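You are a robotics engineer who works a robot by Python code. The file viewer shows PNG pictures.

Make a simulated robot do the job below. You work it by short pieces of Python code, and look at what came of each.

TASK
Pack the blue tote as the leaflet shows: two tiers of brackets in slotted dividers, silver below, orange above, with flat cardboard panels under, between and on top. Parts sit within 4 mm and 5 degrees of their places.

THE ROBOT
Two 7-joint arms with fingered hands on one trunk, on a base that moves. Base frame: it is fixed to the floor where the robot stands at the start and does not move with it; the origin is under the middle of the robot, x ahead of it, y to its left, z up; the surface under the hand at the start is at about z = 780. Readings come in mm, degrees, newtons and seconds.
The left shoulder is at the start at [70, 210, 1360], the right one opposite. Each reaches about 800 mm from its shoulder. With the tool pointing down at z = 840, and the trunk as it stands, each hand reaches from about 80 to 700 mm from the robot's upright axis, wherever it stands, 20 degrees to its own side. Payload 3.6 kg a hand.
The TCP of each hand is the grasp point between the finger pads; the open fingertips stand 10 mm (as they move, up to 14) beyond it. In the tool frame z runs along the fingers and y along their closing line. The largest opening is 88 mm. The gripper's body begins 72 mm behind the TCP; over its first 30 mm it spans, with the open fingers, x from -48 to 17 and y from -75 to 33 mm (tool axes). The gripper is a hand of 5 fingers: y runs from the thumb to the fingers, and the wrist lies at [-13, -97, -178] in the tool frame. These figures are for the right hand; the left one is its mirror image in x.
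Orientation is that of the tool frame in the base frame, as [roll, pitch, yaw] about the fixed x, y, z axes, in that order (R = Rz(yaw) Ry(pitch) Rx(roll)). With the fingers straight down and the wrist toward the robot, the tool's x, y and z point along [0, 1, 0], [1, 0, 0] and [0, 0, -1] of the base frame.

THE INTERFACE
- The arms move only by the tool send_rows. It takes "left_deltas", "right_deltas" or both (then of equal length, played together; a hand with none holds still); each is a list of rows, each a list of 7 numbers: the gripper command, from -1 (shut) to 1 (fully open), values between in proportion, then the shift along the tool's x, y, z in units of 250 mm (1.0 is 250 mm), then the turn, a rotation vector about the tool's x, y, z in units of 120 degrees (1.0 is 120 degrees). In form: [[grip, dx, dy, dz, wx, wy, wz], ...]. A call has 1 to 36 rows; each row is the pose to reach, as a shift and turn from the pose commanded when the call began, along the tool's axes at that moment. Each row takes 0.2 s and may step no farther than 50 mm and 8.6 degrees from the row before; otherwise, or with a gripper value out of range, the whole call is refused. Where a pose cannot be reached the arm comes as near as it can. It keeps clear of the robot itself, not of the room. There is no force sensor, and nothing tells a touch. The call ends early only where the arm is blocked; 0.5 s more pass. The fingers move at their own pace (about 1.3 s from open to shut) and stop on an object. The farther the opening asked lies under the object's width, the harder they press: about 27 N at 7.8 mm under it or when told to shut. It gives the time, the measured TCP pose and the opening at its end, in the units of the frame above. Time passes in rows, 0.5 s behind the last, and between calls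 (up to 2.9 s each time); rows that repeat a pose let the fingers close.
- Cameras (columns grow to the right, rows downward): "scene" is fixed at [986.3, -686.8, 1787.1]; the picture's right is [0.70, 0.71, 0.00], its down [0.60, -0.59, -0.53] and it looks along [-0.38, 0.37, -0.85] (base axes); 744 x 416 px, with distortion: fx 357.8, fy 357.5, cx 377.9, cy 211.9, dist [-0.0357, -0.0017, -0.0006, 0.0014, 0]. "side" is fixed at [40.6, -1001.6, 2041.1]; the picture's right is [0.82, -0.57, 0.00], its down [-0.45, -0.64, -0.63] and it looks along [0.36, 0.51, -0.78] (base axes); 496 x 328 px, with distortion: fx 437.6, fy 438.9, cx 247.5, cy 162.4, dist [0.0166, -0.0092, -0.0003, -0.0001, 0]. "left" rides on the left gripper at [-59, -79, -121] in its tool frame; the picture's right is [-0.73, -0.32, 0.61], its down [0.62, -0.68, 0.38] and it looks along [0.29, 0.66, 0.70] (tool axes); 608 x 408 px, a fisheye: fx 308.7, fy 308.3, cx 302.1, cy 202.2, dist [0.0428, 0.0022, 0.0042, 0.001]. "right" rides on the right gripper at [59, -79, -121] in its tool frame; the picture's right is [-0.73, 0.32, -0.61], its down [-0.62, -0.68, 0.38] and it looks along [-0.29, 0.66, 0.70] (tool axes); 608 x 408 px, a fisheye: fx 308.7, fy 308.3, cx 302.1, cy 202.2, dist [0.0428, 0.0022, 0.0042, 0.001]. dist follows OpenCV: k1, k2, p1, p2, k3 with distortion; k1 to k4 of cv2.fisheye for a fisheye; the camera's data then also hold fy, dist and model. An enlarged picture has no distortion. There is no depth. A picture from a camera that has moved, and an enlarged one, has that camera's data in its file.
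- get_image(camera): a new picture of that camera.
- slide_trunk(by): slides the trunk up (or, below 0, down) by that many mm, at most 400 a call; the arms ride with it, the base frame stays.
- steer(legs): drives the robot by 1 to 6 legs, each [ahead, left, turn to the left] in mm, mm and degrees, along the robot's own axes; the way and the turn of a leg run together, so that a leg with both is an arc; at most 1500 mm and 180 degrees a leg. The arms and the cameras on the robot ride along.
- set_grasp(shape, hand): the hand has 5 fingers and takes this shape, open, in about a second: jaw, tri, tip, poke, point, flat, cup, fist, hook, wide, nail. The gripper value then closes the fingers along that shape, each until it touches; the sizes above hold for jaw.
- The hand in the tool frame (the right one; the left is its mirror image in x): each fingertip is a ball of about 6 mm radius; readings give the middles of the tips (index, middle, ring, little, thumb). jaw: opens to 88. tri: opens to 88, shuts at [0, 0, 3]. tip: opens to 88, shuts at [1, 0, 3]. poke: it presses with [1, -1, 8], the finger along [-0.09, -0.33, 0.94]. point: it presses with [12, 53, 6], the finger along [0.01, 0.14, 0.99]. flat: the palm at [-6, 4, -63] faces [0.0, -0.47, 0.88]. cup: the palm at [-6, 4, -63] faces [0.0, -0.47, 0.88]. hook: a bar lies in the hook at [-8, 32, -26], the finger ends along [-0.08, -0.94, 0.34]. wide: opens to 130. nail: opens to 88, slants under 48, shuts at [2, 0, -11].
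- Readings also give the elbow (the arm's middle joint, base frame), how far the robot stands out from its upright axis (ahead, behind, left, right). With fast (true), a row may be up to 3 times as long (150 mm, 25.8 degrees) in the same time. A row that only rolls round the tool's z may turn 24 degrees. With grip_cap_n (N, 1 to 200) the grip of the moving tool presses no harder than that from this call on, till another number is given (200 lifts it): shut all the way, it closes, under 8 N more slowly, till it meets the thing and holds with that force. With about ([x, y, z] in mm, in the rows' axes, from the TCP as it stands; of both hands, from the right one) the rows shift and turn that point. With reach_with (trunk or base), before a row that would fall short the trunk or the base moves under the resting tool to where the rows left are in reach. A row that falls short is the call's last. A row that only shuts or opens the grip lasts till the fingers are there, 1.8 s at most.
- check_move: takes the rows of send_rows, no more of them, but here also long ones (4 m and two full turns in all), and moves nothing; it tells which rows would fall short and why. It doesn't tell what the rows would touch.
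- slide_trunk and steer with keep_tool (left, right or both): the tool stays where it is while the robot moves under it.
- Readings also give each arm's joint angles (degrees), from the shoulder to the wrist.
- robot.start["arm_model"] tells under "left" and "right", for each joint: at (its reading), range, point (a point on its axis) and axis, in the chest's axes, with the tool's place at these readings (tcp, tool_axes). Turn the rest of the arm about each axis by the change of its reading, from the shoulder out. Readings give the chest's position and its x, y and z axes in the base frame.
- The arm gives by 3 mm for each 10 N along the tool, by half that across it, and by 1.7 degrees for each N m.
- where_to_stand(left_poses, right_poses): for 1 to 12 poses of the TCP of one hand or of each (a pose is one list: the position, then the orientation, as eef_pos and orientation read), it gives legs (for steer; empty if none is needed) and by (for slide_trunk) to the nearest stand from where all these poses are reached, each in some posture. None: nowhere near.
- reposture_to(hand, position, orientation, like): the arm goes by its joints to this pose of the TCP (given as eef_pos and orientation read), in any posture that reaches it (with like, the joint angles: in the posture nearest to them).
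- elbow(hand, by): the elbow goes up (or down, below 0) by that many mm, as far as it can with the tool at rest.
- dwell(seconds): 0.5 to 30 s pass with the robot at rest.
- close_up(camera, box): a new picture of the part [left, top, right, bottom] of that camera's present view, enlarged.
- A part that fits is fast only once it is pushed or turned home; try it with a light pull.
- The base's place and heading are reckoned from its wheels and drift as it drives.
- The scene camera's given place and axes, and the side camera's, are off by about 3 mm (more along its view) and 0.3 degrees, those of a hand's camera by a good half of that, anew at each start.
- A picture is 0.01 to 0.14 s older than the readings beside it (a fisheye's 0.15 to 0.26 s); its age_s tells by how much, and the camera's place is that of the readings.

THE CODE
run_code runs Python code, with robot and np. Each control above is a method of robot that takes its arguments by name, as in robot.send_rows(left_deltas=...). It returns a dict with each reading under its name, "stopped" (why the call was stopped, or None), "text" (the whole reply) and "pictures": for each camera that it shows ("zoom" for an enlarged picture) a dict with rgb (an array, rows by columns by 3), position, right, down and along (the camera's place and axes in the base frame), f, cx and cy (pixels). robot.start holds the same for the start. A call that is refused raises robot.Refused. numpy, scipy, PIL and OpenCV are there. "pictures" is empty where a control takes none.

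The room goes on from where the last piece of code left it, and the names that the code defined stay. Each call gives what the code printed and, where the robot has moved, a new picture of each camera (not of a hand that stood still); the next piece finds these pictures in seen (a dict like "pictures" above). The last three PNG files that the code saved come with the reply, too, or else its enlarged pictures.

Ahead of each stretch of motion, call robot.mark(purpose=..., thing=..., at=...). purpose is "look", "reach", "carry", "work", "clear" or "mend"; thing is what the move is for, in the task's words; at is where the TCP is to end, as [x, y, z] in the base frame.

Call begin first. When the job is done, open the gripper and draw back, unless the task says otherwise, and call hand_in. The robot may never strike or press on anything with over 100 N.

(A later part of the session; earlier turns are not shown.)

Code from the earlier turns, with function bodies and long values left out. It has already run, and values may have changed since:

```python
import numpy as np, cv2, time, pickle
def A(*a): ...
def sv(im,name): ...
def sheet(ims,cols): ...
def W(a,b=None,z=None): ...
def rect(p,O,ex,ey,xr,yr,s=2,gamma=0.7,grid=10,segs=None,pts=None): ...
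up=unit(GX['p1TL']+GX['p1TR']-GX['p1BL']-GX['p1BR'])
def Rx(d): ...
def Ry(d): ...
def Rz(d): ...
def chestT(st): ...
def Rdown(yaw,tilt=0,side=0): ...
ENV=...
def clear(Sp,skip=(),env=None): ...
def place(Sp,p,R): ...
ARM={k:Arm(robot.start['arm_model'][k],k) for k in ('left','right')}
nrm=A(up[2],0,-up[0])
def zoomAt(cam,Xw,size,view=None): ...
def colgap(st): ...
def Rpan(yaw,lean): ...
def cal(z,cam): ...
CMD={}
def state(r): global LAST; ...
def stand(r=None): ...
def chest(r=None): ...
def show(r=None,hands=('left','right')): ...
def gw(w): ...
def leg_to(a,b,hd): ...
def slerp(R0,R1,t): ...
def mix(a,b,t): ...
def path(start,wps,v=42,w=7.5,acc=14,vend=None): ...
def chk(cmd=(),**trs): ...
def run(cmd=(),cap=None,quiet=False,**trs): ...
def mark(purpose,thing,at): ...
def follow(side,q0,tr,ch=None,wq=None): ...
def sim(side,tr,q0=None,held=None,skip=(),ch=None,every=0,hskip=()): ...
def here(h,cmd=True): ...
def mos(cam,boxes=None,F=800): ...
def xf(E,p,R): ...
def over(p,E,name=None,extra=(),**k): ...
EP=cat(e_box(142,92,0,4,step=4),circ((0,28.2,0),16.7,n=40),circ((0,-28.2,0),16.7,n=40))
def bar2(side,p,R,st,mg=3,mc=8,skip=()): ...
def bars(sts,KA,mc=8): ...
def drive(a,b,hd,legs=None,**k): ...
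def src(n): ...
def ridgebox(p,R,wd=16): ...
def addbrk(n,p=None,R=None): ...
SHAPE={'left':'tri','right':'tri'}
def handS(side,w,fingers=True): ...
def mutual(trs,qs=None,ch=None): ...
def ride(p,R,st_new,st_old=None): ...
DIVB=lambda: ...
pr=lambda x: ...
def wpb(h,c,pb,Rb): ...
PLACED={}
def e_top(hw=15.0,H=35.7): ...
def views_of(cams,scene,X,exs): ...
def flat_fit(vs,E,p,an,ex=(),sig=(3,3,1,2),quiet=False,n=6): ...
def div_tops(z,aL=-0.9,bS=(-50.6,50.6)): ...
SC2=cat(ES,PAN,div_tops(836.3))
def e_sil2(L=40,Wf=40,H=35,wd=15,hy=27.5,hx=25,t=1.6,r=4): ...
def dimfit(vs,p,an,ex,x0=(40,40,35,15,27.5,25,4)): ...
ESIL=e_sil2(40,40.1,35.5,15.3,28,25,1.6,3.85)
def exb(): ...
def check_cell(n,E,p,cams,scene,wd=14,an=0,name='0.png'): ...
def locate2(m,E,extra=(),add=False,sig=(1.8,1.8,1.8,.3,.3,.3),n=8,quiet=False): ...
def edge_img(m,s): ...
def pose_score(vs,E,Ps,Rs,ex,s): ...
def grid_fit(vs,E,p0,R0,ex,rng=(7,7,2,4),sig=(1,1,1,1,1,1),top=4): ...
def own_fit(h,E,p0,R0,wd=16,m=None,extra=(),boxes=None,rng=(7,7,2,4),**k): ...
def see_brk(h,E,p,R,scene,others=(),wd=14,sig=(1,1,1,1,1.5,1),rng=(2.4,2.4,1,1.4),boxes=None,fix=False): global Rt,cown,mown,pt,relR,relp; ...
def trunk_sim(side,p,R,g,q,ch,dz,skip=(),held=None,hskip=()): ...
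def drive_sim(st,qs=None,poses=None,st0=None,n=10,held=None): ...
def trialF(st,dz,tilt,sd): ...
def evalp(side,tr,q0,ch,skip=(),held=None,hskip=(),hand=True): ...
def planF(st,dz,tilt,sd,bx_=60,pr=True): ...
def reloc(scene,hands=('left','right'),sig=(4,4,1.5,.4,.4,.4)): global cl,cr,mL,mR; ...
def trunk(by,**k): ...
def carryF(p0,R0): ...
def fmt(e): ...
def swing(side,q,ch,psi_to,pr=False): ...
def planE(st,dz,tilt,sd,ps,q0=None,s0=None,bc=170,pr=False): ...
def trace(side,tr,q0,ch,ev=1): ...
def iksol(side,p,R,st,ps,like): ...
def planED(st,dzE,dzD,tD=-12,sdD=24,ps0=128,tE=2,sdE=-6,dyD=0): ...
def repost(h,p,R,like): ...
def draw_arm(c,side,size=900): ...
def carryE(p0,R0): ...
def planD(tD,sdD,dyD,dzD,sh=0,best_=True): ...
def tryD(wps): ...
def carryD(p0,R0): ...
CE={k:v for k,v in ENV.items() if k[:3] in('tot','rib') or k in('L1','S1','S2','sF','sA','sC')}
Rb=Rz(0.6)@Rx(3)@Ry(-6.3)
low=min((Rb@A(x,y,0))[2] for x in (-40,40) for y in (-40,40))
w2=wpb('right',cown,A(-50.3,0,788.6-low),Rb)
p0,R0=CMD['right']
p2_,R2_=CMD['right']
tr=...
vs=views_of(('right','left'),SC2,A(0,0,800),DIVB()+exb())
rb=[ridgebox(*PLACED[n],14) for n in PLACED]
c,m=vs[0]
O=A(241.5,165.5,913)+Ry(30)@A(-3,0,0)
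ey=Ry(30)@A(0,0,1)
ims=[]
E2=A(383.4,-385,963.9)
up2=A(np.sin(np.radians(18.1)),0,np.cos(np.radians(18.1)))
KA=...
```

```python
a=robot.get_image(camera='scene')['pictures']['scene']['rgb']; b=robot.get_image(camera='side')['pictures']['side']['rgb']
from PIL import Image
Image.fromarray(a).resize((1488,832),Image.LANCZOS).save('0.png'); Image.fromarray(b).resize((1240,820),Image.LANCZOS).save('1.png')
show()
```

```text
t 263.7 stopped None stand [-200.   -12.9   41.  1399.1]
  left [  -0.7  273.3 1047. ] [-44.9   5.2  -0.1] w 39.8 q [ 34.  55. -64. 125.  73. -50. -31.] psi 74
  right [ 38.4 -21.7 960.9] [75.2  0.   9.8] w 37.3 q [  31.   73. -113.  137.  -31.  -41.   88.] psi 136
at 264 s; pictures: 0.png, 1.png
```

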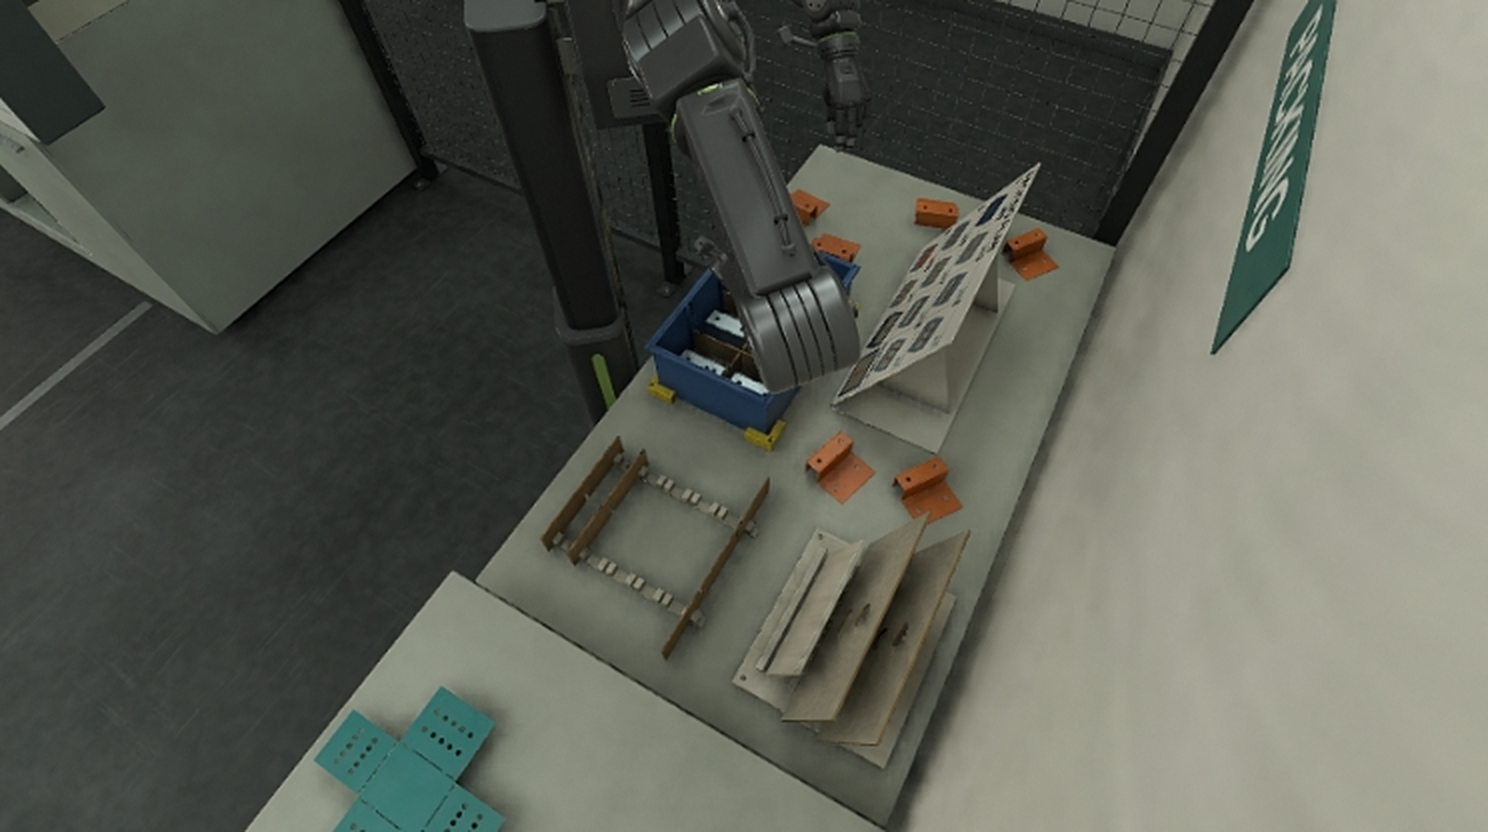

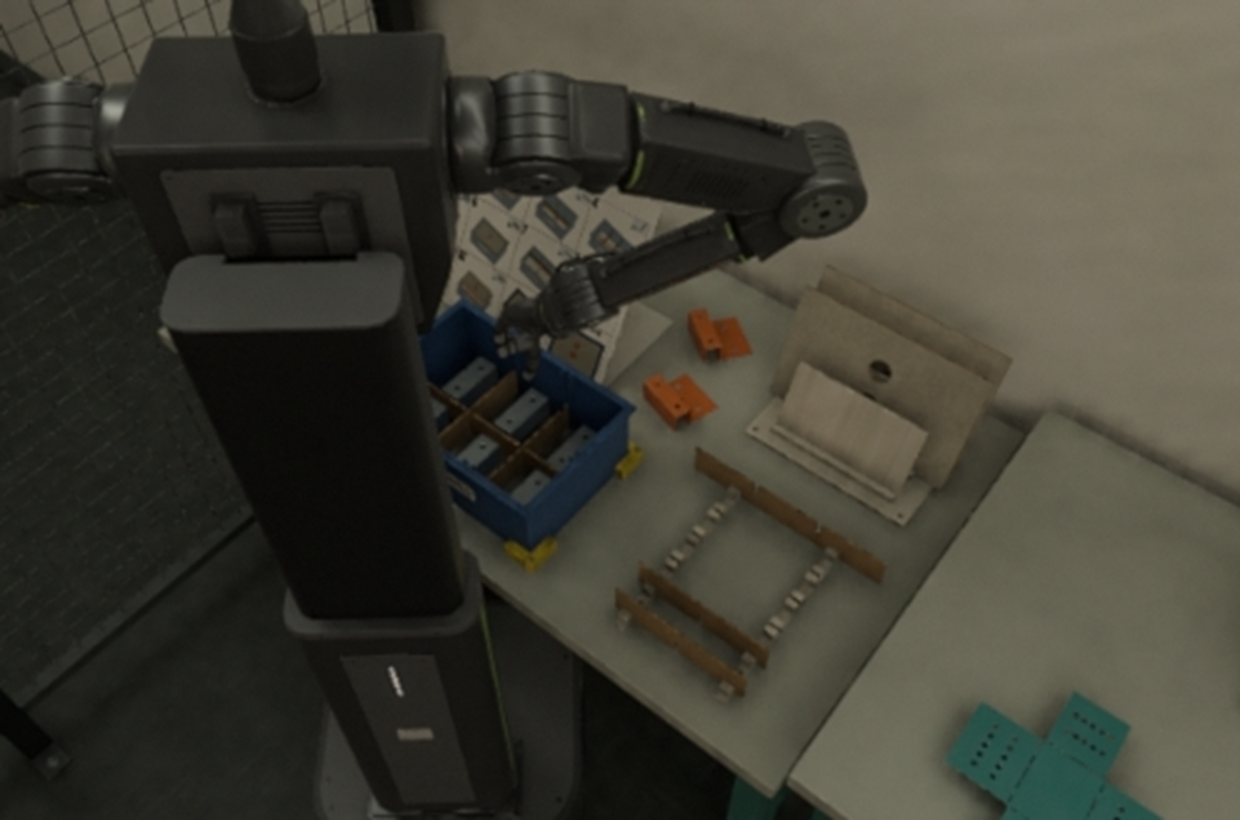

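```python
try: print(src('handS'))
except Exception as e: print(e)
print(SHAPE)
S=handS('right',4); print(len(S)); print(np.round(S,0).astype(int).tolist())
print(Rdown(0,40).round(2)); print(E2,up2)
for k in ('pan2','pan3','leaf','toteN','toteF','rib1','ribL','L1','S1'): print(k,[np.round(x,1).tolist() for x in ENV[k]])
```

```text
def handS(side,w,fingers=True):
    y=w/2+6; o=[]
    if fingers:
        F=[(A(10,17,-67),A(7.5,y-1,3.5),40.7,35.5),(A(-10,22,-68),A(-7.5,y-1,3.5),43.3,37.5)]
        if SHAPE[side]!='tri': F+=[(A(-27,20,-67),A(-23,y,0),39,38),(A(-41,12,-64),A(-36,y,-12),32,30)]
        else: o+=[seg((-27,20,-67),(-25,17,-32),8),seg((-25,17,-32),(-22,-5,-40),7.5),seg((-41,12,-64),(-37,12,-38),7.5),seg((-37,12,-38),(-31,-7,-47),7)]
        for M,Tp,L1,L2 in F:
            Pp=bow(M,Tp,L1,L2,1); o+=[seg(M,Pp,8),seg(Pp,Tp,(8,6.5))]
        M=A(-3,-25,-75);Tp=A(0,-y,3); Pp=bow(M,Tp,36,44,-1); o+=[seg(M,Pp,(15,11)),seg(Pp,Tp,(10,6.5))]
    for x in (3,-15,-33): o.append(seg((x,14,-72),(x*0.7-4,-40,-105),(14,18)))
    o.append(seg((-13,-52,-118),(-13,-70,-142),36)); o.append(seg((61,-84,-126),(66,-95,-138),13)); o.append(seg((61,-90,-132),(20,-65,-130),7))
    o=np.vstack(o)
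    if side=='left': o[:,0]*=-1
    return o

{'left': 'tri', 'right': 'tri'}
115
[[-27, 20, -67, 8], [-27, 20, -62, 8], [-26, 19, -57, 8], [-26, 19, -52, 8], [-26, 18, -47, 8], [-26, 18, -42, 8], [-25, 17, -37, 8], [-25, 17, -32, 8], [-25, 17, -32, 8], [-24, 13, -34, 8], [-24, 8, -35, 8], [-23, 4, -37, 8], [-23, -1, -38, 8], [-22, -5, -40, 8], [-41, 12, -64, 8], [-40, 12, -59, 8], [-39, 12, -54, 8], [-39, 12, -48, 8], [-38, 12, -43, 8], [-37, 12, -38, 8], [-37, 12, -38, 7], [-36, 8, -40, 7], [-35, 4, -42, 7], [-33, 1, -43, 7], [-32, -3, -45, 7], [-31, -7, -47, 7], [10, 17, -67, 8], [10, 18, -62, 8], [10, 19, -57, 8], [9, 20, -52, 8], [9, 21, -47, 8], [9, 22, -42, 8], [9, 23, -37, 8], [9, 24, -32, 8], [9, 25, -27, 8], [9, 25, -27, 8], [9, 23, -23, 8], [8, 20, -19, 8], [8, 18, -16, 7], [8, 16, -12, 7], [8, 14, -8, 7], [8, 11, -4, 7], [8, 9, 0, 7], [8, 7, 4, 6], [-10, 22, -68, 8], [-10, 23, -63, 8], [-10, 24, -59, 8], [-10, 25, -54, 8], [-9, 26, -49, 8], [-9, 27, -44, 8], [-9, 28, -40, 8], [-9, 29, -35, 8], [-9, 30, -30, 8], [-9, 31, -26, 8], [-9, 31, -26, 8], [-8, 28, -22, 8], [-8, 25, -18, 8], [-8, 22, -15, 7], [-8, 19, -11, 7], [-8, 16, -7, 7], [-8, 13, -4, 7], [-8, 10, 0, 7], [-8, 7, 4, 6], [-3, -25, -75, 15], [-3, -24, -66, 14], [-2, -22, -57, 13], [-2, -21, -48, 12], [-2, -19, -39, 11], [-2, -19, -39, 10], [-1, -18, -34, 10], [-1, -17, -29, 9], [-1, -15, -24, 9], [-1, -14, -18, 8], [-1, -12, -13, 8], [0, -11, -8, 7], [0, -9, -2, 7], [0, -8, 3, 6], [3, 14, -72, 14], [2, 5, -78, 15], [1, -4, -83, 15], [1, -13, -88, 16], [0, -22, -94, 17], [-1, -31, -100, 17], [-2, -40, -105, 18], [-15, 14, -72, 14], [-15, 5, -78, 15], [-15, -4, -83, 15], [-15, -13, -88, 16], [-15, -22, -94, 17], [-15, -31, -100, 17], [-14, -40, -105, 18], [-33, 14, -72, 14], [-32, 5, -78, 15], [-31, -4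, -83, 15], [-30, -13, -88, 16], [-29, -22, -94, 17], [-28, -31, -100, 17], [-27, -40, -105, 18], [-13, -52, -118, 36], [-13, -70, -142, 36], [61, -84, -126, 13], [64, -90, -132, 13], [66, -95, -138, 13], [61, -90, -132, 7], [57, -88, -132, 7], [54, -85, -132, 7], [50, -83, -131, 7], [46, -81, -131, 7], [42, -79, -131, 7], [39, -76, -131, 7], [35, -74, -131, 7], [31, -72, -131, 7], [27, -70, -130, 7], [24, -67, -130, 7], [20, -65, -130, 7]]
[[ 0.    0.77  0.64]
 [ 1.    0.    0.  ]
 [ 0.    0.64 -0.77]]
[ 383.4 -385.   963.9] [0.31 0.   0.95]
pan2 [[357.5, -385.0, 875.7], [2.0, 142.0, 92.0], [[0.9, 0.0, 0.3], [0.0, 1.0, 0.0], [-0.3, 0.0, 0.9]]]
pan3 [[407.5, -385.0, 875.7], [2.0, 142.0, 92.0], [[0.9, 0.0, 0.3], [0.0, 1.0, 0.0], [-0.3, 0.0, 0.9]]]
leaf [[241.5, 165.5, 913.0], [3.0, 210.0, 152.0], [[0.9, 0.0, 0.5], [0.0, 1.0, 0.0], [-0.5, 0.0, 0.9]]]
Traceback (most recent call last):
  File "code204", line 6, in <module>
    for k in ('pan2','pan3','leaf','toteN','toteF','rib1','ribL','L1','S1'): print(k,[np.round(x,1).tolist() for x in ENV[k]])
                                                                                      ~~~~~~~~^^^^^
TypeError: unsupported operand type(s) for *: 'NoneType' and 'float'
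at 264 s; pictures: none, as the robot has not moved
```

```python
def lid(th,sg,hinge=88,z0=836.3,ov=14,b=0):
    """th: panel tilt from vertical (deg, >0), sg=-1: hinge near, held edge goes far. returns TCP-ish pinch point, panel centre, R(panel; x along b, y up the panel, z = tool y side)"""
    u=A(-sg*np.sin(np.radians(th)),0,np.cos(np.radians(th))); n=A(sg*np.cos(np.radians(th)),0,np.sin(np.radians(th)))  # n: upper face normal
    h0=A(sg*hinge,b,z0)+2*n
    return h0+(184-ov)*u,h0+92*u,u,n
def lidtool(th,tilt,sg,**k):
    p,c,u,n=lid(th,sg,**k); R=Rdown(0,tilt); return p-3*R[:,2],R
for sg in (-1,1):
  for th in (58,62,66):
    for tl in (30,35,40,45,50,55):
        p,R=lidtool(th,sg*tl,sg); pp,c,u,n=lid(th,sg)
        S=place(handS('right',4),p,R); S2=place(handS('right',16),p-0*u,R)
        # clearance of panel to links other than tips
        d=S[:,:3]-c; e=np.c_[np.maximum(abs(d@u)-92,0),np.maximum(abs(d@n)-2,0)]; dd=np.linalg.norm(e,axis=1)-S[:,3]; far=np.linalg.norm((S[:,:3]-pp)[:,[0,2]],axis=1)>14
        print(sg,th,tl,p.round(0),clear(S,('div1','div2')),clear(S2),'link %.1f'%dd[far].min())
```

```text
-1 58 30 [ 57.   0. 931.] (27.9, 'toteF') (24.7, 'toteF') link -1.7
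-1 58 35 [ 57.   0. 931.] (24.8, 'toteF') (21.8, 'toteF') link -0.5
-1 58 40 [ 57.   0. 930.] (21.5, 'toteF') (18.6, 'toteF') link 0.6
-1 58 45 [ 57.   0. 930.] (17.8, 'toteF') (15.1, 'toteF') link 1.8
-1 58 50 [ 57.   0. 930.] (14.2, 'toteF') (11.3, 'toteF') link 2.9
-1 58 55 [ 58.   0. 930.] (10.8, 'toteF') (7.4, 'toteF') link 2.0
-1 62 30 [ 63.   0. 920.] (16.3, 'toteF') (13.0, 'toteF') link -2.4
-1 62 35 [ 63.   0. 920.] (13.5, 'toteF') (10.3, 'toteF') link -1.4
-1 62 40 [ 63.   0. 920.] (10.5, 'toteF') (7.4, 'toteF') link -0.3
-1 62 45 [ 63.   0. 920.] (7.2, 'toteF') (4.2, 'toteF') link 0.9
-1 62 50 [ 63.   0. 920.] (3.8, 'toteF') (1.0, 'toteF') link 2.1
-1 62 55 [ 64.   0. 920.] (0.2, 'toteF') (-2.8, 'toteF') link 2.7
-1 66 30 [ 68.   0. 910.] (4.7, 'toteF') (1.4, 'toteF') link -3.1
-1 66 35 [ 68.   0. 910.] (2.0, 'toteF') (-1.4, 'toteF') link -2.3
-1 66 40 [ 68.   0. 910.] (-0.9, 'toteF') (-4.1, 'toteF') link -1.2
-1 66 45 [ 69.   0. 909.] (-3.6, 'toteF') (-6.6, 'toteF') link -0.1
-1 66 50 [ 69.   0. 909.] (-6.8, 'toteF') (-9.8, 'toteF') link 1.1
-1 66 55 [ 69.   0. 909.] (-10.4, 'toteF') (-13.1, 'toteF') link 2.3
1 58 30 [-57.   0. 931.] (35.8, 'toteN') (29.7, 'toteN') link -4.7
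1 58 35 [-57.   0. 931.] (34.1, 'toteN') (27.9, 'toteN') link -3.5
1 58 40 [-57.   0. 930.] (32.0, 'toteN') (25.7, 'toteN') link -2.3
1 58 45 [-57.   0. 930.] (29.7, 'toteN') (23.3, 'toteN') link -1.2
1 58 50 [-57.   0. 930.] (27.1, 'toteN') (20.5, 'toteN') link -0.1
1 58 55 [-58.   0. 930.] (24.0, 'toteN') (17.3, 'toteN') link 0.9
1 62 30 [-63.   0. 920.] (24.0, 'toteN') (17.9, 'toteN') link -5.6
1 62 35 [-63.   0. 920.] (22.3, 'toteN') (16.0, 'toteN') link -4.5
1 62 40 [-63.   0. 920.] (20.2, 'toteN') (13.9, 'toteN') link -3.3
1 62 45 [-63.   0. 920.] (18.0, 'toteN') (11.5, 'toteN') link -2.1
1 62 50 [-63.   0. 920.] (15.3, 'toteN') (8.8, 'toteN') link -1.0
1 62 55 [-64.   0. 920.] (12.7, 'toteN') (6.0, 'toteN') link 0.1
1 66 30 [-68.   0. 910.] (12.6, 'toteN') (6.3, 'toteN') link -6.3
1 66 35 [-68.   0. 910.] (10.5, 'toteN') (4.5, 'toteN') link -5.4
1 66 40 [-68.   0. 910.] (8.4, 'toteN') (2.0, 'toteN') link -4.3
1 66 45 [-69.   0. 909.] (6.2, 'toteN') (-0.3, 'toteN') link -3.0
1 66 50 [-69.   0. 909.] (3.5, 'toteN') (-2.4, 'toteN') link -1.9
1 66 55 [-69.   0. 909.] (0.9, 'toteN') (-5.3, 'toteN') link -0.7
at 264 s; pictures: none, as the robot has not moved
```

```python
pk=E2-12*up2+2*A(0.95,0,-0.31); Rk=Rdown(0,-14)
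KA=[('pick','right',pk,Rk),('lift','right',pk+120*up2,Rk),
 ('n hover','right',A(0,0,1075),Rdown(0,-28)),('n touch','right',*lidtool(24,-26,-1)),('n end','right',*lidtool(60,-42,-1)),
 ('p hover','right',A(0,0,1075),Rdown(0,28)),('p touch','right',*lidtool(24,26,1)),('p end','right',*lidtool(63,52,1)),
 ('div6','right',A(151.5,-385.7,822),Rdown(0)),('Lhov','right',A(0,0,960),Rdown(0)),('Ldown','right',A(0,0,880),Rdown(0)),
 ('div2','right',A(-40.5,-404,822),Rdown(0)),('div1','right',A(-88.5,-404,822),Rdown(0)),('S+','right',A(20,50,960),Rdown(90)),('S-','right',A(20,-50,880),Rdown(90))]
bars([stand(),(-300,-60,20,1393),(-340,-40,10,1393),(-393,80,10,1393),(-380,-60,10,1393)],KA)
```

```text
(-200,-12,40,1399)      (-300,-60,20,1393)      (-340,-40,10,1393)      (-393,80,10,1393)       (-380,-60,10,1393)      
r pick      .....@@@######....#o@@  #####@############....  ......................  ......................  ......................  
r lift      .........####@@@###o@@  .....############.....  ......................  ......................  ......................  
r n hover   ......................  ..............@@@@....  .............@@@@@....  .............@@@......  .............@@@@@....  
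r n touch   ......................  .............@@@@.....  .............@@@@.....  ............@@@@......  ............@@@@@.....  
r n end     ..........@@@@@@......  ...........@@@@@@.....  ...........@@@@@@.....  ...........@@@@@@.....  ..........@@@@@@@.....  
r p hover   ......................  ......................  .@....................  ..@@@@................  ..@...................  
r p touch   ......................  @@....................  .@@@..................  ..@@@@@@..............  ..@@..................  
r p end     ......................  ......................  ......................  @@@...................  @@....................  
r div6      ..@@@@@..@@@@@@@.....o  @@@@@@@@##@#####@@@@..  ##@@@@@###@@#####@@...  #@@@@@@@@@@@@@@oo@@@@.  ###@@@@##@@@@#####@...  
r Lhov      ......................  ......................  ......................  ..####.........#......  .@.............@......  
r Ldown     ......................  .@@...................  ..@@@.................  ..@@@###########......  .@@@@@.......@@.......  
r div2      ......................  ..........@@@@#@@@@@@@  ...@..@@@@@#@##@@@@@@@  #@@@@@@@@@@@@@@ooooooo  ...@.@@@@######@@@@@@.  
r div1      ......................  ............@@@#....@@  ........@@@@@##@@@@@@@  .@@@@@@@@@@@@@@@oooooo  .......@@@@####@@@@@@@  
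r S+        ..@@#########@........  ....@@@@##@@@@##......  .....@@@@@###@@@#.....  .......@@@@@@@@@@.....  .....@@@@@@###@@#.....  
r S-        ..........@@@@@##@@@@@  ...@@@@@@@@##@##......  ....@@@@@@@@@###@.....  ......@@@@@@@@@@@.....  ....@@@@@@@@@@@#@.....
at 264 s; pictures: none, as the robot has not moved
```

```python
import time
KB=[('pick',pk,Rk),('lift',pk+115*up2,Rk),('nhov',A(0,0,1070),Rdown(0,-28)),('Lhov',A(0,0,950),Rdown(0)),('div1',A(-88.5,-404,822),Rdown(0)),('S+',A(20,50,960),Rdown(90))]
def cnt(p,R,st,side='right'): return bar2(side,p,R,st)
t0=time.time(); res=[]
for hd in (-20,-10,0,10,20,30,40):
  for a in (-400,-370,-340,-310,-280):
    for b in (-120,-80,-40,0,40,80,120):
        st=(a,b,hd,1395)
        c,Rc=chestT(st); sh=c+Rc@ARM['right'].fk(np.zeros(7))[2][0] if 0 else A(a,b,1395)+Rz(hd)@A(70,-210,0)
        wr=pk+Rk@A(-13,-97,-178)
        if np.linalg.norm(wr-sh)>598: continue
        s=cnt(*KB[3][1:],st)
        if s.count('.')>20: continue
        res.append((st,[s]+[cnt(p,R,st) for n,p,R in KB if n!='Lhov']))
    if time.time()-t0>100: break
for st,r in res: print('%-24s'%str(st),' '.join(r))
print(time.time()-t0)
```

```text
(-280, 0, 10, 1395)      @@.................... #####@@@@@@###@@@@@... #####@@@#########@.... ..............@@@@.... ....@....@@@@@@@@@@@@@ .....@@@@##@@@##......
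(-280, 0, 20, 1395)      @@.................... #####@@@#########@@... .....@@##########..... ...................... .....@.....@@@@......@ ....@@@@@##@@###......
(-280, 40, 20, 1395)     @@@................... ####@@@@@@@@@@@@@@@... ####@@@@@@@@@@@@@@.... ...................... .....@@.@@@@@@@@.....o .....@@@@@##@###......
(-310, 0, 30, 1395)      .@@................... ####@@@@@@@@@@@@@@@o.. #####@@@@#######@@.... ...................... .....@......@@@....... .....@@@@@##@###......
(-280, 40, 30, 1395)     @@.................... ####@@@@@@@@@@@@@@@o.. ....@@@@@@@@##@@@..... ...................... ......@...@@@@@....... .....@@@@@##@###......
(-340, -40, 40, 1395)    .@@................... ####@@@@@@@@@@@@@@@o.. #####@@@@#######@@.... ...................... .....@........@....... .....@@@@###@@##......
(-310, 0, 40, 1395)      @@@................... ####@@@@@@@@@@@@@@@oo. #..#@@@@@@@###@@@..... ...................... .............@@....... .....@@@@@##@###......
(-280, 40, 40, 1395)     @@.................... ####@@@@@@@@@@@@@@ooo. .....@@@@@@@@@@@@@@oo@ ...................... ......@.....@@@....... .....@@@@@@#####@.....
5.6862921714782715
at 264 s; pictures: none, as the robot has not moved
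```

```python
nrm2=A(up2[2],0,-up2[0])
pk=E2-9*up2+2*nrm2; Rk=Rdown(0,-11)
def heldpan(rel=0):
    g=np.array([[x,0,z] for x in np.linspace(-140,140,15) for z in np.linspace(-10,170,10)]); g=g@Rx(rel).T+A(0,0,3); return np.c_[g,np.full(len(g),3)]
print((Rdown(0,-42)@Rx(-14))[:,2].round(2),(Rdown(0,-42)@Rx(14))[:,2].round(2))
def pan_reach(start,pk,Rk,up,w=22):
    p0=start[0]
    return path(start,[dict(p=p0+A(40,-50,45),R=slerp(start[1],Rk,0.15),r=50),dict(p=pk+62*up+A(-70,30,0),R=slerp(start[1],Rk,0.95),g=gw(w),r=50),dict(p=pk+38*up,R=Rk,r=20),dict(p=pk,v=14)])
def pan_carry(pk,Rk,up,ph,tl=-40):
    return path((pk,Rk,-1),[dict(p=pk+30*up,v=16,r=10),dict(p=pk+135*up,v=32,r=35),dict(p=A(190,-215,1085),R=Rdown(0,-22),r=120),dict(p=A(ph[0]+5,ph[1]-5,1080),R=Rdown(0,tl+3),r=35),dict(p=ph,R=Rdown(0,tl),v=22)],w=5,acc=10)
def pan_arc(start,ths,tl,**k):
    return [(*lidtool(t,tl,-1,ov=12,**k),-1) for t in ths]
q0=A(*LAST['right_joint angles'])
for st in [(-290,-30,15,1399),(-300,-60,20,1399),(-280,-20,10,1399),(-280,-40,10,1399),(-300,-40,15,1399),(-270,-20,5,1399),(-290,-70,10,1399)]:
    p,R,g=here('right',True); p,R=ride(p,R,st); ch=chestT(st); print(st,'colgap %.0f'%colgap(st),p.round(0))
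    t1=pan_reach((p,R,g),pk,Rk,up2); e=evalp('right',t1,q0,ch,('pan2',)); print('  ',len(t1),fmt(e))
    t2=pan_carry(pk,Rk,up2,A(25,0,1015)); e=evalp('right',t2,e['q'],ch,('pan2',),held=heldpan(0),hskip=('pan2',)); print('  ',len(t2),fmt(e))
    t3=pan_arc(None,np.arange(35,61,3),-42); e=evalp('right',t3,e['q'],ch); print('  ',len(t3),fmt(e))
```

```text
[-0.47  0.   -0.88] [-0.83  0.   -0.56]
(-290, -30, 15, 1399) colgap 161 [ -77. -142.  960.]
   17 arm=(136.5, 'wall') self=130.4 hand=(7.6, 'pan3') short=0.1 mg=2 jump=16 psi=103 q=[57, 52, -84, 43, 89, -35, 6]
   22 arm=(110.2, 'wall') self=141.2 hand=(17.7, 'pan3') held=(10.8, 'table') short=0.0 mg=0 jump=14 psi=89 q=[69, 33, -105, 118, 65, -75, 105]
   9 arm=(143.4, 'fin1') self=154.9 hand=(94.1, 'sF') short=0.0 mg=9 jump=2 psi=92 q=[62, 29, -107, 98, 64, -65, 92]
(-300, -60, 20, 1399) colgap 163 [ -78. -153.  960.]
   17 arm=(134.3, 'wall') self=130.5 hand=(7.6, 'pan3') short=0.1 mg=2 jump=15 psi=105 q=[54, 58, -83, 49, 84, -35, 14]
   22 arm=(108.4, 'wall') self=152.5 hand=(17.7, 'pan3') held=(10.8, 'table') short=0.0 mg=0 jump=13 psi=89 q=[69, 34, -104, 116, 65, -75, 107]
   9 arm=(143.3, 'fin1') self=166.0 hand=(94.1, 'sF') short=0.0 mg=9 jump=2 psi=92 q=[62, 30, -106, 97, 65, -64, 94]
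(-280, -20, 10, 1399) colgap 159 [ -78. -150.  960.]
   17 arm=(137.3, 'wall') self=130.2 hand=(7.6, 'pan3') short=0.1 mg=3 jump=17 psi=102 q=[60, 46, -87, 39, 91, -36, 2]
   22 arm=(110.8, 'wall') self=135.4 hand=(17.7, 'pan3') held=(10.8, 'table') short=0.0 mg=0 jump=15 psi=89 q=[70, 29, -106, 117, 65, -76, 103]
   9 arm=(143.5, 'fin1') self=148.9 hand=(94.1, 'sF') short=0.0 mg=9 jump=2 psi=91 q=[63, 25, -108, 97, 65, -66, 91]
(-280, -40, 10, 1399) colgap 159 [ -78. -170.  960.]
   17 arm=(135.6, 'wall') self=130.2 hand=(7.6, 'pan3') short=0.0 mg=3 jump=16 psi=103 q=[61, 46, -90, 43, 87, -36, 10]
   22 arm=(109.3, 'wall') self=138.9 hand=(17.7, 'pan3') held=(10.8, 'table') short=0.0 mg=0 jump=14 psi=89 q=[70, 25, -106, 114, 66, -75, 104]
   9 arm=(143.5, 'fin1') self=150.3 hand=(94.1, 'sF') short=0.0 mg=9 jump=2 psi=91 q=[63, 21, -109, 94, 66, -66, 92]
(-300, -40, 15, 1399) colgap 171 [ -87. -152.  960.]
   17 arm=(136.8, 'wall') self=130.4 hand=(7.6, 'pan3') short=0.1 mg=2 jump=17 psi=102 q=[58, 49, -84, 39, 90, -36, 4]
   22 arm=(110.5, 'wall') self=153.4 hand=(17.7, 'pan3') held=(10.8, 'table') short=0.0 mg=0 jump=15 psi=89 q=[70, 32, -104, 115, 66, -75, 103]
   9 arm=(143.5, 'fin1') self=163.1 hand=(94.1, 'sF') short=0.0 mg=9 jump=2 psi=92 q=[62, 28, -107, 95, 66, -65, 91]
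(-270, -20, 5, 1399) colgap 153 [ -80. -167.  960.]
   17 arm=(137.5, 'wall') self=129.9 hand=(7.6, 'pan3') short=0.0 mg=3 jump=17 psi=101 q=[62, 39, -90, 36, 91, -36, 2]
   22 arm=(111.0, 'wall') self=129.5 hand=(17.7, 'pan3') held=(10.8, 'table') short=0.0 mg=0 jump=15 psi=88 q=[70, 23, -107, 115, 66, -76, 102]
   9 arm=(143.6, 'fin1') self=142.9 hand=(94.1, 'sF') short=0.0 mg=8 jump=2 psi=90 q=[63, 19, -110, 95, 65, -66, 89]
(-290, -70, 10, 1399) colgap 169 [ -88. -200.  960.]
   17 arm=(134.4, 'wall') self=130.2 hand=(7.6, 'pan3') short=0.0 mg=2 jump=16 psi=102 q=[62, 43, -91, 43, 84, -36, 14]
   22 arm=(108.4, 'wall') self=152.1 hand=(17.7, 'pan3') held=(10.8, 'table') short=0.0 mg=0 jump=14 psi=88 q=[71, 20, -105, 108, 68, -76, 103]
   9 arm=(143.6, 'fin1') self=138.3 hand=(94.1, 'sF') short=0.0 mg=8 jump=2 psi=89 q=[63, 16, -108, 88, 68, -66, 90]
at 264 s; pictures: none, as the robot has not moved
```

```python
st=(-305,-50,18,1399); p,R,g=here('right',True); p,R=ride(p,R,st); ch=chestT(st)
t1=pan_reach((p,R,g),pk,Rk,up2); trace('right',t1,q0,ch,2); q1=follow('right',q0,t1,ch)[-1][0]
t2=pan_carry(pk,Rk,up2,A(30,0,1010),-38); trace('right',t2,q1,ch,1)
```

```text
0 [ -80. -159.  968.] [  32.   76. -113.  138.  -31.  -39.   89.] psi 140 0.0 (204.1, 'toteN')
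2 [ -38. -199.  999.] [  37.   89. -110.  142.  -21.  -33.   87.] psi 139 0.0 (249.1, 'toteR')
4 [  36. -234. 1007.] [  43.   93. -102.  136.    3.  -27.   76.] psi 127 0.0 (268.5, 'toteR')
6 [ 113. -266. 1009.] [ 47.  92. -95. 126.  29. -27.  62.] psi 120 0.1 (279.9, 'toteR')
8 [ 190. -297. 1010.] [ 51.  87. -90. 112.  49. -30.  49.] psi 113 0.1 (289.1, 'pan2')
10 [ 266. -328. 1012.] [ 56.  79. -88.  96.  63. -36.  40.] psi 108 0.1 (246.2, 'pan2')
12 [ 342. -360. 1008.] [ 59.  69. -86.  73.  73. -39.  29.] psi 104 0.1 (177.9, 'wall')
14 [ 390. -385.  979.] [ 58.  55. -83.  45.  87. -38.   9.] psi 102 0.0 (135.9, 'wall')
16 [ 383. -385.  955.] [ 56.  53. -83.  42.  88. -36.   8.] psi 103 0.0 (143.5, 'wall')
0 [ 386. -385.  964.] [ 57.  54. -83.  43.  88. -37.   8.] psi 103 0.0 (140.2, 'wall')
1 [ 390. -385.  979.] [ 58.  55. -83.  44.  87. -38.   9.] psi 102 0.0 (135.2, 'wall')
2 [ 397. -385. 1000.] [ 61.  56. -83.  46.  86. -41.   9.] psi 100 0.0 (128.2, 'wall')
3 [ 407. -385. 1029.] [ 64.  57. -83.  46.  85. -45.   9.] psi 98 0.0 (118.7, 'wall')
4 [ 416. -384. 1060.] [ 68.  57. -82.  47.  85. -48.   9.] psi 96 0.0 (109.5, 'wall')
5 [ 402. -369. 1083.] [ 71.  62. -84.  57.  81. -52.  17.] psi 95 0.0 (117.6, 'wall')
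6 [ 369. -345. 1084.] [ 71.  67. -85.  72.  76. -54.  28.] psi 97 0.0 (142.7, 'wall')
7 [ 335. -320. 1084.] [ 71.  70. -87.  83.  72. -57.  37.] psi 97 0.0 (168.7, 'wall')
8 [ 301. -296. 1084.] [ 71.  73. -87.  93.  69. -60.  45.] psi 97 0.0 (195.2, 'wall')
9 [ 268. -271. 1084.] [ 70.  74. -88. 102.  66. -63.  52.] psi 97 0.0 (221.6, 'wall')
10 [ 236. -245. 1084.] [ 70.  74. -88. 109.  64. -66.  59.] psi 96 0.0 (246.7, 'wall')
11 [ 205. -217. 1084.] [ 70.  73. -89. 115.  63. -70.  66.] psi 95 0.0 (270.2, 'wall')
12 [ 175. -187. 1084.] [ 70.  70. -89. 120.  62. -73.  72.] psi 94 0.0 (273.4, 'leaf')
13 [ 148. -156. 1083.] [ 69.  66. -89. 124.  62. -77.  79.] psi 92 0.0 (267.5, 'leaf')
14 [ 122. -123. 1083.] [ 69.  61. -90. 126.  62. -81.  86.] psi 90 0.0 (264.5, 'leaf')
15 [  97.  -89. 1082.] [ 74.  55. -96. 127.  64. -81.  93.] psi 91 0.0 (265.2, 'leaf')
16 [  72.  -56. 1081.] [  77.   47. -100.  126.   66.  -81.  100.] psi 92 0.0 (270.9, 'leaf')
17 [  48.  -23. 1079.] [  78.   40. -101.  125.   68.  -81.  106.] psi 91 0.0 (279.5, 'leaf')
18 [  34.   -5. 1058.] [  75.   36. -102.  122.   67.  -79.  108.] psi 90 0.0 (269.6, 'leaf')
19 [  32.   -2. 1036.] [  72.   35. -104.  119.   65.  -77.  107.] psi 90 0.0 (253.3, 'leaf')
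20 [  31.   -1. 1018.] [  71.   34. -105.  116.   64.  -75.  106.] psi 90 0.0 (241.1, 'leaf')
21 [  30.    0. 1010.] [  70.   33. -105.  115.   64.  -75.  106.] psi 90 0.0 (235.8, 'leaf')
at 264 s; pictures: none, as the robot has not moved
```

```python
def pan_carry(pk,Rk,up,ph,tl=-38):
    return path((pk,Rk,-1),[dict(p=pk+30*up,v=16,r=10),dict(p=pk+135*up,v=32,r=35),dict(p=A(190,-215,1085),R=Rdown(0,-14),r=120),dict(p=A(ph[0]+3,ph[1]-3,1082),R=Rdown(0,-23),r=30),dict(p=ph,R=Rdown(0,tl),v=20)],w=4.5,acc=10)
st=(-305,-50,18,1399); ch=chestT(st); ds=drive_sim(st); print([round(colgap(tuple(A(*stand())+(A(*st)-A(*stand()))*t))) for t in np.linspace(0,1,8)],leg_to(*st[:3]))
t1=pan_reach(ds['right'],pk,Rk,up2); e=evalp('right',t1,q0,ch,('pan2',)); print(fmt(e))
t2=pan_carry(pk,Rk,up2,A(30,0,1010)); e=evalp('right',t2,e['q'],ch,('pan2',)); print(fmt(e)); print([int(q[5]) for q,_,_ in follow('right',q1,t2,ch)])
for rel in (0,-8,-15): print(rel,min((clear(place(heldpan(rel),p,R),('pan2','table'))+(i,)) for i,(p,R,g) in enumerate(t2) if i>4))
ql=A(*LAST['left_joint angles'])
for pl,yw in ((A(-95,240,1000),-50),(A(-70,250,1010),-55),(A(-110,225,1010),-45)):
    tl=path(ds['left'],[dict(p=pl,R=Rdown(yw,5))],v=20,w=3); print(len(tl),fmt(evalp('left',tl,ql,ch)))
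    mutual({'left':[tl[-1]]*len(t2),'right':t2},{'left':follow('left',ql,tl,ch)[-1][0],'right':q1},ch)
```

```text
drive left arm (101.2, 'fence') hand (133.4, 'toteL') ends [ -10.  135. 1046.] [-68.   5.  -0.]
  drive right arm (173.6, 'toteR') hand (49.5, 'toteR') ends [ -87. -150.  960.] [52.  0. 10.]
[26, 47, 67, 88, 109, 130, 150, 171] [-110.39263397070611, 19.521796798511637, -22.987955523851717]
arm=(135.9, 'wall') self=130.5 hand=(7.6, 'pan3') short=0.1 mg=2 jump=16 psi=103 q=[56, 53, -83, 42, 88, -36, 8]
arm=(109.8, 'wall') self=117.7 hand=(17.7, 'pan3') short=0.1 mg=0 jump=15 psi=98 q=[77, 31, -113, 115, 67, -69, 108]
[-36, -38, -40, -44, -48, -51, -52, -53, -56, -59, -62, -67, -71, -77, -79, -79, -80, -80, -80, -78, -76, -74, -72, -70, -69, -68]
0 (5.3, 'toteR', 20)
-8 (4.8, 'toteR', 19)
-15 (-1.2, 'ribR', 19)
8 arm=(95.0, 'fence') self=160.9 hand=(185.7, 'oC') short=0.0 mg=15 jump=4 psi=109 q=[16, 81, -66, 128, 71, -20, -31]
arms apart 205 @25 [310, 310, 310, 310, 310, 310, 223, 214, 206]
8 arm=(94.4, 'fence') self=164.1 hand=(190.0, 'oC') short=0.0 mg=18 jump=4 psi=103 q=[21, 78, -64, 124, 87, -28, -46]
arms apart 195 @25 [310, 310, 310, 310, 310, 309, 219, 205, 196]
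9 arm=(95.2, 'fence') self=151.1 hand=(197.1, 'sA') short=0.0 mg=10 jump=5 psi=111 q=[9, 83, -62, 134, 46, -19, -4]
arms apart 198 @25 [310, 310, 310, 310, 310, 307, 217, 206, 199]
at 264 s; pictures: none, as the robot has not moved
```

```python
mark('reach','second cardboard panel',pk)
r=drive(-305,-50,18)
cs=reloc(SC2)
```

```text
sync left [  -9.8  134.5 1046.3] [-67.97   5.06  -0.05] read-cmd [1.9 3.  0.3]
sync right [ -88.3 -150.5  961. ] [51.98  0.1   9.81] read-cmd [ 1.7  0.1 -0.6]
[[-110.0, 20.0, -23.0]] None [-308.9  -53.4   18.  1399.6]
cam [ 1.07 -0.26  0.18  0.16 -0.14  0.15] scores [581, 581, 581, 581, 581] of 672
cam [-3.12 -2.49 -0.02 -0.43  0.43 -0.21] scores [323, 322, 322, 308, 308] of 423
L [ 1.93  0.52  0.15 -0.28 -0.03 -0.17] R [-1.72 -0.25  0.5   0.22  0.08  0.09] dz 0.28 stand [  16.46  428.24 -138.75] sd [0.6 0.5 0.8] [0.6 0.5 0.8] 1.0
    left 5 [-0.26 -0.21 -0.09 -0.11  0.08 -0.07]
    right 5 [ 0.24 -0.28 -0.31  0.15  0.54  0.1 ]
    left 6 [-0.33  0.69 -1.18 -0.01  0.23  0.01]
    right 6 [ 0.47  0.96 -0.62  0.3  -0.3   0.37]
left true-cmd [ 0.6 -1.2 -0.3] [-0.09 -0.18  0.1 ]
right true-cmd [ 0.7  0.2 -0. ] [-0.45 -0.33 -0.02]
[-311.   -51.3   17.7 1399.6]
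at 265 s; pictures: scene, right, left, side, 0.png
```

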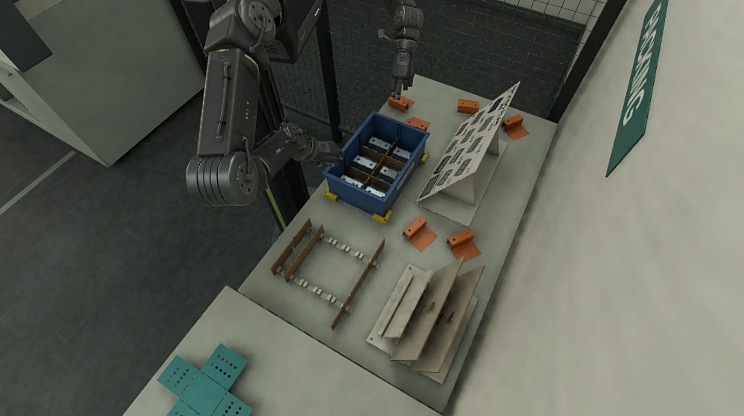

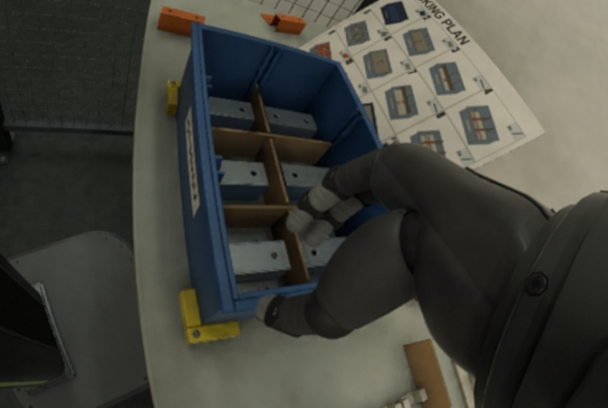

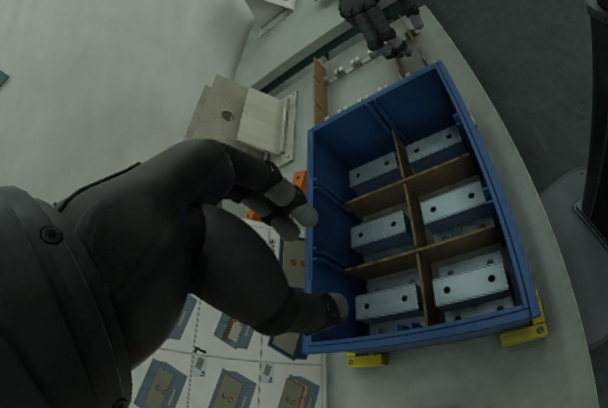

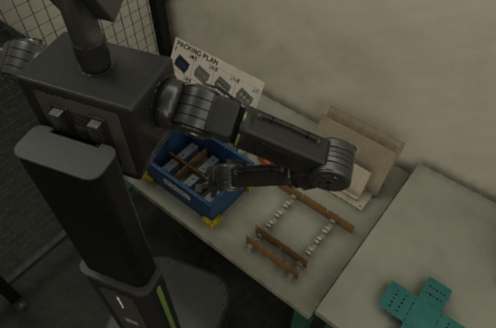

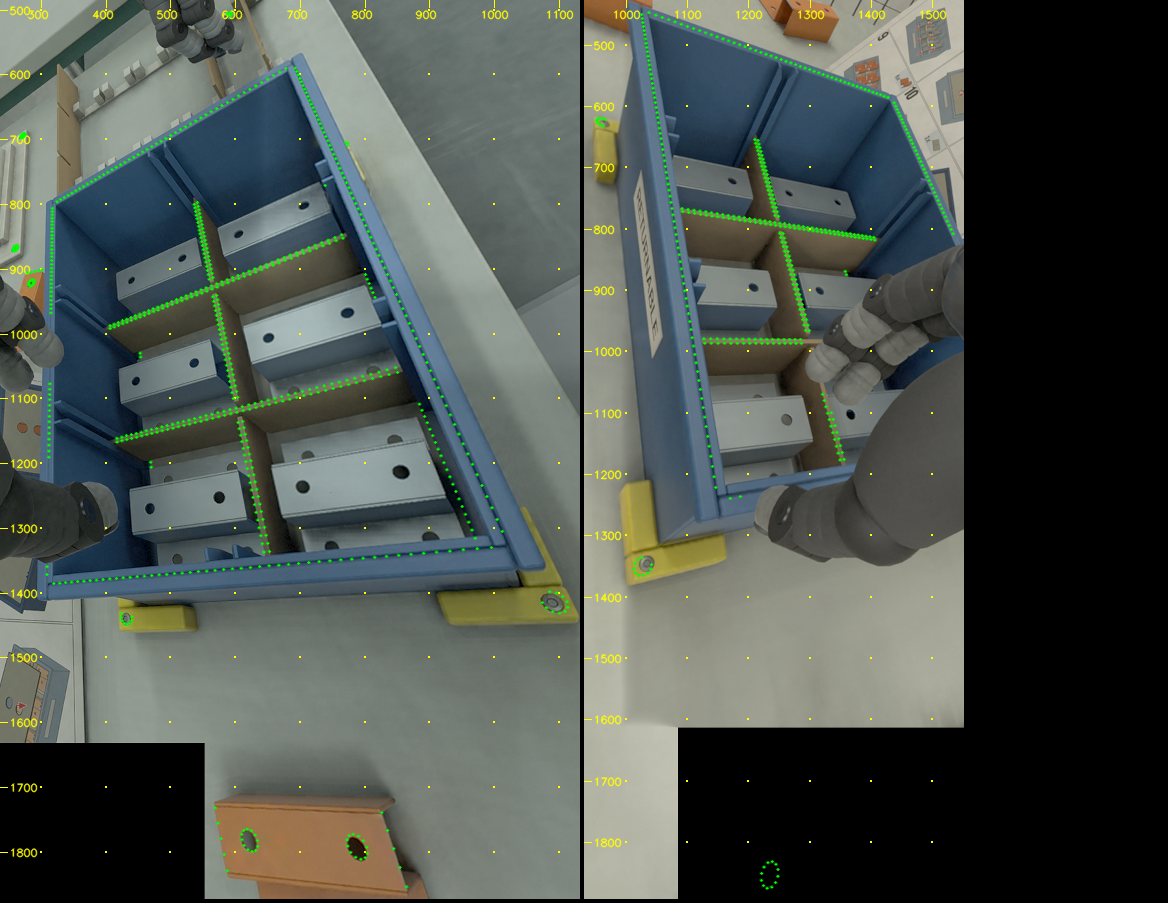

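```python
ppre=pk+32*up2; s=here('right')
t1=path(s,[dict(p=s[0]+A(40,-50,45),R=slerp(s[1],Rk,0.15),r=50),dict(p=pk+62*up2+A(-70,30,0),R=slerp(s[1],Rk,0.95),g=gw(22),r=50),dict(p=ppre+8*up2,R=Rk,r=8),dict(p=ppre,v=14)])
tl=path(here('left'),[dict(p=A(-90,240,1000),R=Rdown(-52,5))],v=14,w=2)
sim('right',t1); sim('left',tl); mutual({'left':tl,'right':t1})
print(chk(right=t1,left=tl))
```

```text
right 16 rows arm (133.7, 'wall')@15 self (127.5, 'chest')@0 hand (17.6, 'pan2')@15 held - short 0.1 psi [138, 137, 126, 118, 112, 108, 104, 100] end [ 60.  54. -83.  42.  88. -39.   7.]
left 11 rows arm (95.7, 'fence')@10 self (165.2, 'chest')@0 hand (104.4, 'toteL')@9 held - short 0.0 psi [76, 78, 81, 83, 86, 90, 93, 96, 100, 104, 106] end [ 18.  80. -65. 126.  76. -22. -36.]
arms apart 240 @0 [239, 287, 310, 310, 310, 310, 310, 310]
check(16 rows): every row is in reach
{'stopped': None, 'text': 'every row is in reach\nleft fingertips at the last pose, as now bent (base frame): [[291.0, 46.0, 999.0], [299.0, 57.0, 999.0], [278.0, 89.0, 1046.0], [282.0, 98.0, 1051.0], [252.0, 82.0, 995.0]]\nright fingertips at the last pose, as now bent (base frame): [[935.0, -383.0, 977.0], [939.0, -397.0, 978.0], [923.0, -416.0, 1033.0], [925.0, -425.0, 1038.0], [888.0, -403.0, 987.0]]', 'every row is in reach': '', 'left fingertips at the last pose, as now bent (base frame)': [[291.0, 46.0, 999.0], [299.0, 57.0, 999.0], [278.0, 89.0, 1046.0], [282.0, 98.0, 1051.0], [252.0, 82.0, 995.0]], 'right fingertips at the last pose, as now bent (base frame)': [[935.0, -383.0, 977.0], [939.0, -397.0, 978.0], [923.0, -416.0, 1033.0], [925.0, -425.0, 1038.0], [888.0, -403.0, 987.0]], 'pictures': {}}
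at 265 s; pictures: scene, side
```

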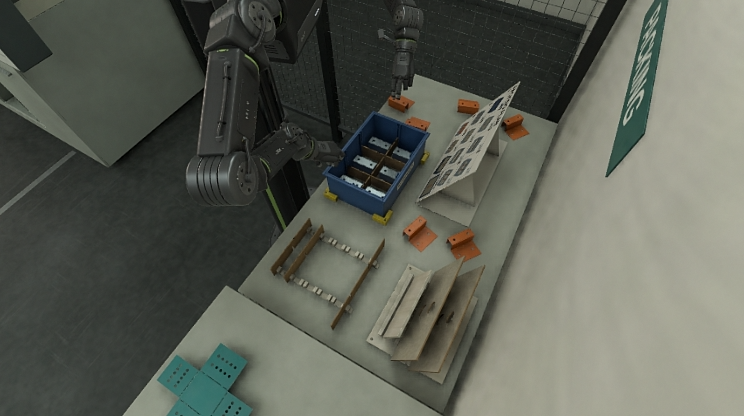

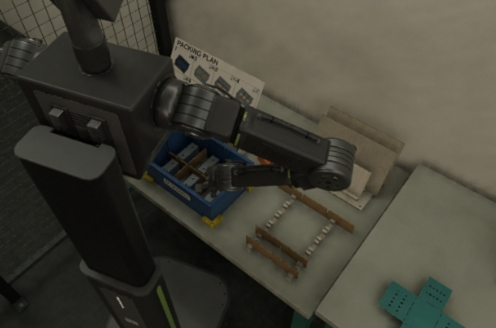

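```python
mark('reach','second cardboard panel',pk)
r=run(cmd=(),left=tl,right=t1); show()
mR=mos('right'); cr=cal(mR,'right')
RP2=Rpan(0,18.1); print(RP2.round(2)); cP2=E2-92*up2
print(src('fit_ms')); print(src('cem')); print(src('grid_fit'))
sv(over(cr,xf(EP,cP2,RP2),w=1100,mg=60,gamma=0.6),'0.png')
```

```text
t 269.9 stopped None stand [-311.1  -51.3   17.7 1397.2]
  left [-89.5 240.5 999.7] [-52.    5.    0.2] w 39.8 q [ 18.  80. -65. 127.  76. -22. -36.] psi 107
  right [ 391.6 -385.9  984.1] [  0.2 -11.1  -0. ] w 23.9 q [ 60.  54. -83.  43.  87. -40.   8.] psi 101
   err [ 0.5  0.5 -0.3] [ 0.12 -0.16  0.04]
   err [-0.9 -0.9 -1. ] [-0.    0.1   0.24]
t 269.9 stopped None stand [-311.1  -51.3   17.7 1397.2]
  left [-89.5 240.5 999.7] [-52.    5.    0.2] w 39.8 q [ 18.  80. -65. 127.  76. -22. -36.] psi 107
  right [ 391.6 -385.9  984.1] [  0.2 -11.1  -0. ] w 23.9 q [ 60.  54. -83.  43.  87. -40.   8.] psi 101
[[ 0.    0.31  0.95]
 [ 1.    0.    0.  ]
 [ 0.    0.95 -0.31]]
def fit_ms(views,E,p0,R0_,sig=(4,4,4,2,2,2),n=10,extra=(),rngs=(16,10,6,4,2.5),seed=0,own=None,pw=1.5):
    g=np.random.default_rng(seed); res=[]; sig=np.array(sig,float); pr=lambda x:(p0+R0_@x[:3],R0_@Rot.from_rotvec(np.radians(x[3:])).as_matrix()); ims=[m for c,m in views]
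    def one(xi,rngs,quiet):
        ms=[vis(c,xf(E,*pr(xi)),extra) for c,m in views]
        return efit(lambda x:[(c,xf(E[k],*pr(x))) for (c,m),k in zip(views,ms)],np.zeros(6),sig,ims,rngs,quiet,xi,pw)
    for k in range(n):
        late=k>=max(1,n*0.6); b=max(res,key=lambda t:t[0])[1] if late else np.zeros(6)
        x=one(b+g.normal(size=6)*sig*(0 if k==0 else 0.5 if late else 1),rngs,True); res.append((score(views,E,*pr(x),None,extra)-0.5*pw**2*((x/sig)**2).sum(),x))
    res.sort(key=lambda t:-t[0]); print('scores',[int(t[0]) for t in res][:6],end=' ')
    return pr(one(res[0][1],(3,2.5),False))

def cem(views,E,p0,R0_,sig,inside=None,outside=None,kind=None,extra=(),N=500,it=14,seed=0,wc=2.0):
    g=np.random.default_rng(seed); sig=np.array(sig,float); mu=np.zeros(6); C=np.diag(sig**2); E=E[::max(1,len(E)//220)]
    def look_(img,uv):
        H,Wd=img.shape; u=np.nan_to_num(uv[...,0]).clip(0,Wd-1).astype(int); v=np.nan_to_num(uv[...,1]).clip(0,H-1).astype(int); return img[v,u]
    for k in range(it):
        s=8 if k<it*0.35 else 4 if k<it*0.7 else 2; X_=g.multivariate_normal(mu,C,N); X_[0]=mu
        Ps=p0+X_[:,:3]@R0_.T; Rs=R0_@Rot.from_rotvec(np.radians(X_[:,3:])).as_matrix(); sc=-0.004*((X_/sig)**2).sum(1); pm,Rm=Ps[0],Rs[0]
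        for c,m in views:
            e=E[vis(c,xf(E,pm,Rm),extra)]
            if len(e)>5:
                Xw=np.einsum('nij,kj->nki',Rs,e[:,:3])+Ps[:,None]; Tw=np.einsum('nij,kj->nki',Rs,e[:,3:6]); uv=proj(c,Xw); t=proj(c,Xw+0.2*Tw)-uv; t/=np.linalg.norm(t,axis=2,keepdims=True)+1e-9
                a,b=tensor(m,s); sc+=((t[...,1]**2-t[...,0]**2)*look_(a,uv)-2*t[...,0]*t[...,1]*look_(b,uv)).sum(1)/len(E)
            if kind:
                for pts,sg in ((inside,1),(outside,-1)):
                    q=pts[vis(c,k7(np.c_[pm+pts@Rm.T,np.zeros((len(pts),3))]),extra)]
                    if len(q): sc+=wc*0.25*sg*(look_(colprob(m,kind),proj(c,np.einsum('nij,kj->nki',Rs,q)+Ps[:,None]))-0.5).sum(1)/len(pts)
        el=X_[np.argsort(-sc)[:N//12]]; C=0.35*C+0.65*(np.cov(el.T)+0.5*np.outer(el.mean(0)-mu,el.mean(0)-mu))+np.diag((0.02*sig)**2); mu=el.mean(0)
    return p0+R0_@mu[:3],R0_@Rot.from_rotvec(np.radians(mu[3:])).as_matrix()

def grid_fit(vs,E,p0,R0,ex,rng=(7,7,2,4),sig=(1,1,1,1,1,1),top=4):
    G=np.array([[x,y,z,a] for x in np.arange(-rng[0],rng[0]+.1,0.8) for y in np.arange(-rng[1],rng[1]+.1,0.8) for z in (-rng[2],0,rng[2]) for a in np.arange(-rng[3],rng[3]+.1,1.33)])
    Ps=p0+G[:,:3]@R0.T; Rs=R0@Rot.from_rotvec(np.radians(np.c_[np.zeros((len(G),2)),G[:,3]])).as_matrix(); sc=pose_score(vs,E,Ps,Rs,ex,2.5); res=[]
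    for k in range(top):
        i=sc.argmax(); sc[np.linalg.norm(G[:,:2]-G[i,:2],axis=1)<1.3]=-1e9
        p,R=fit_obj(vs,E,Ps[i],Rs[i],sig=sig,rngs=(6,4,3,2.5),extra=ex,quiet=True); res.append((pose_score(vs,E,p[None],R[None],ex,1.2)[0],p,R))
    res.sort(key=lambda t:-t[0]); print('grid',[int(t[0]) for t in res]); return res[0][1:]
at 270 s; pictures: scene, right, left, side, 0.png
```

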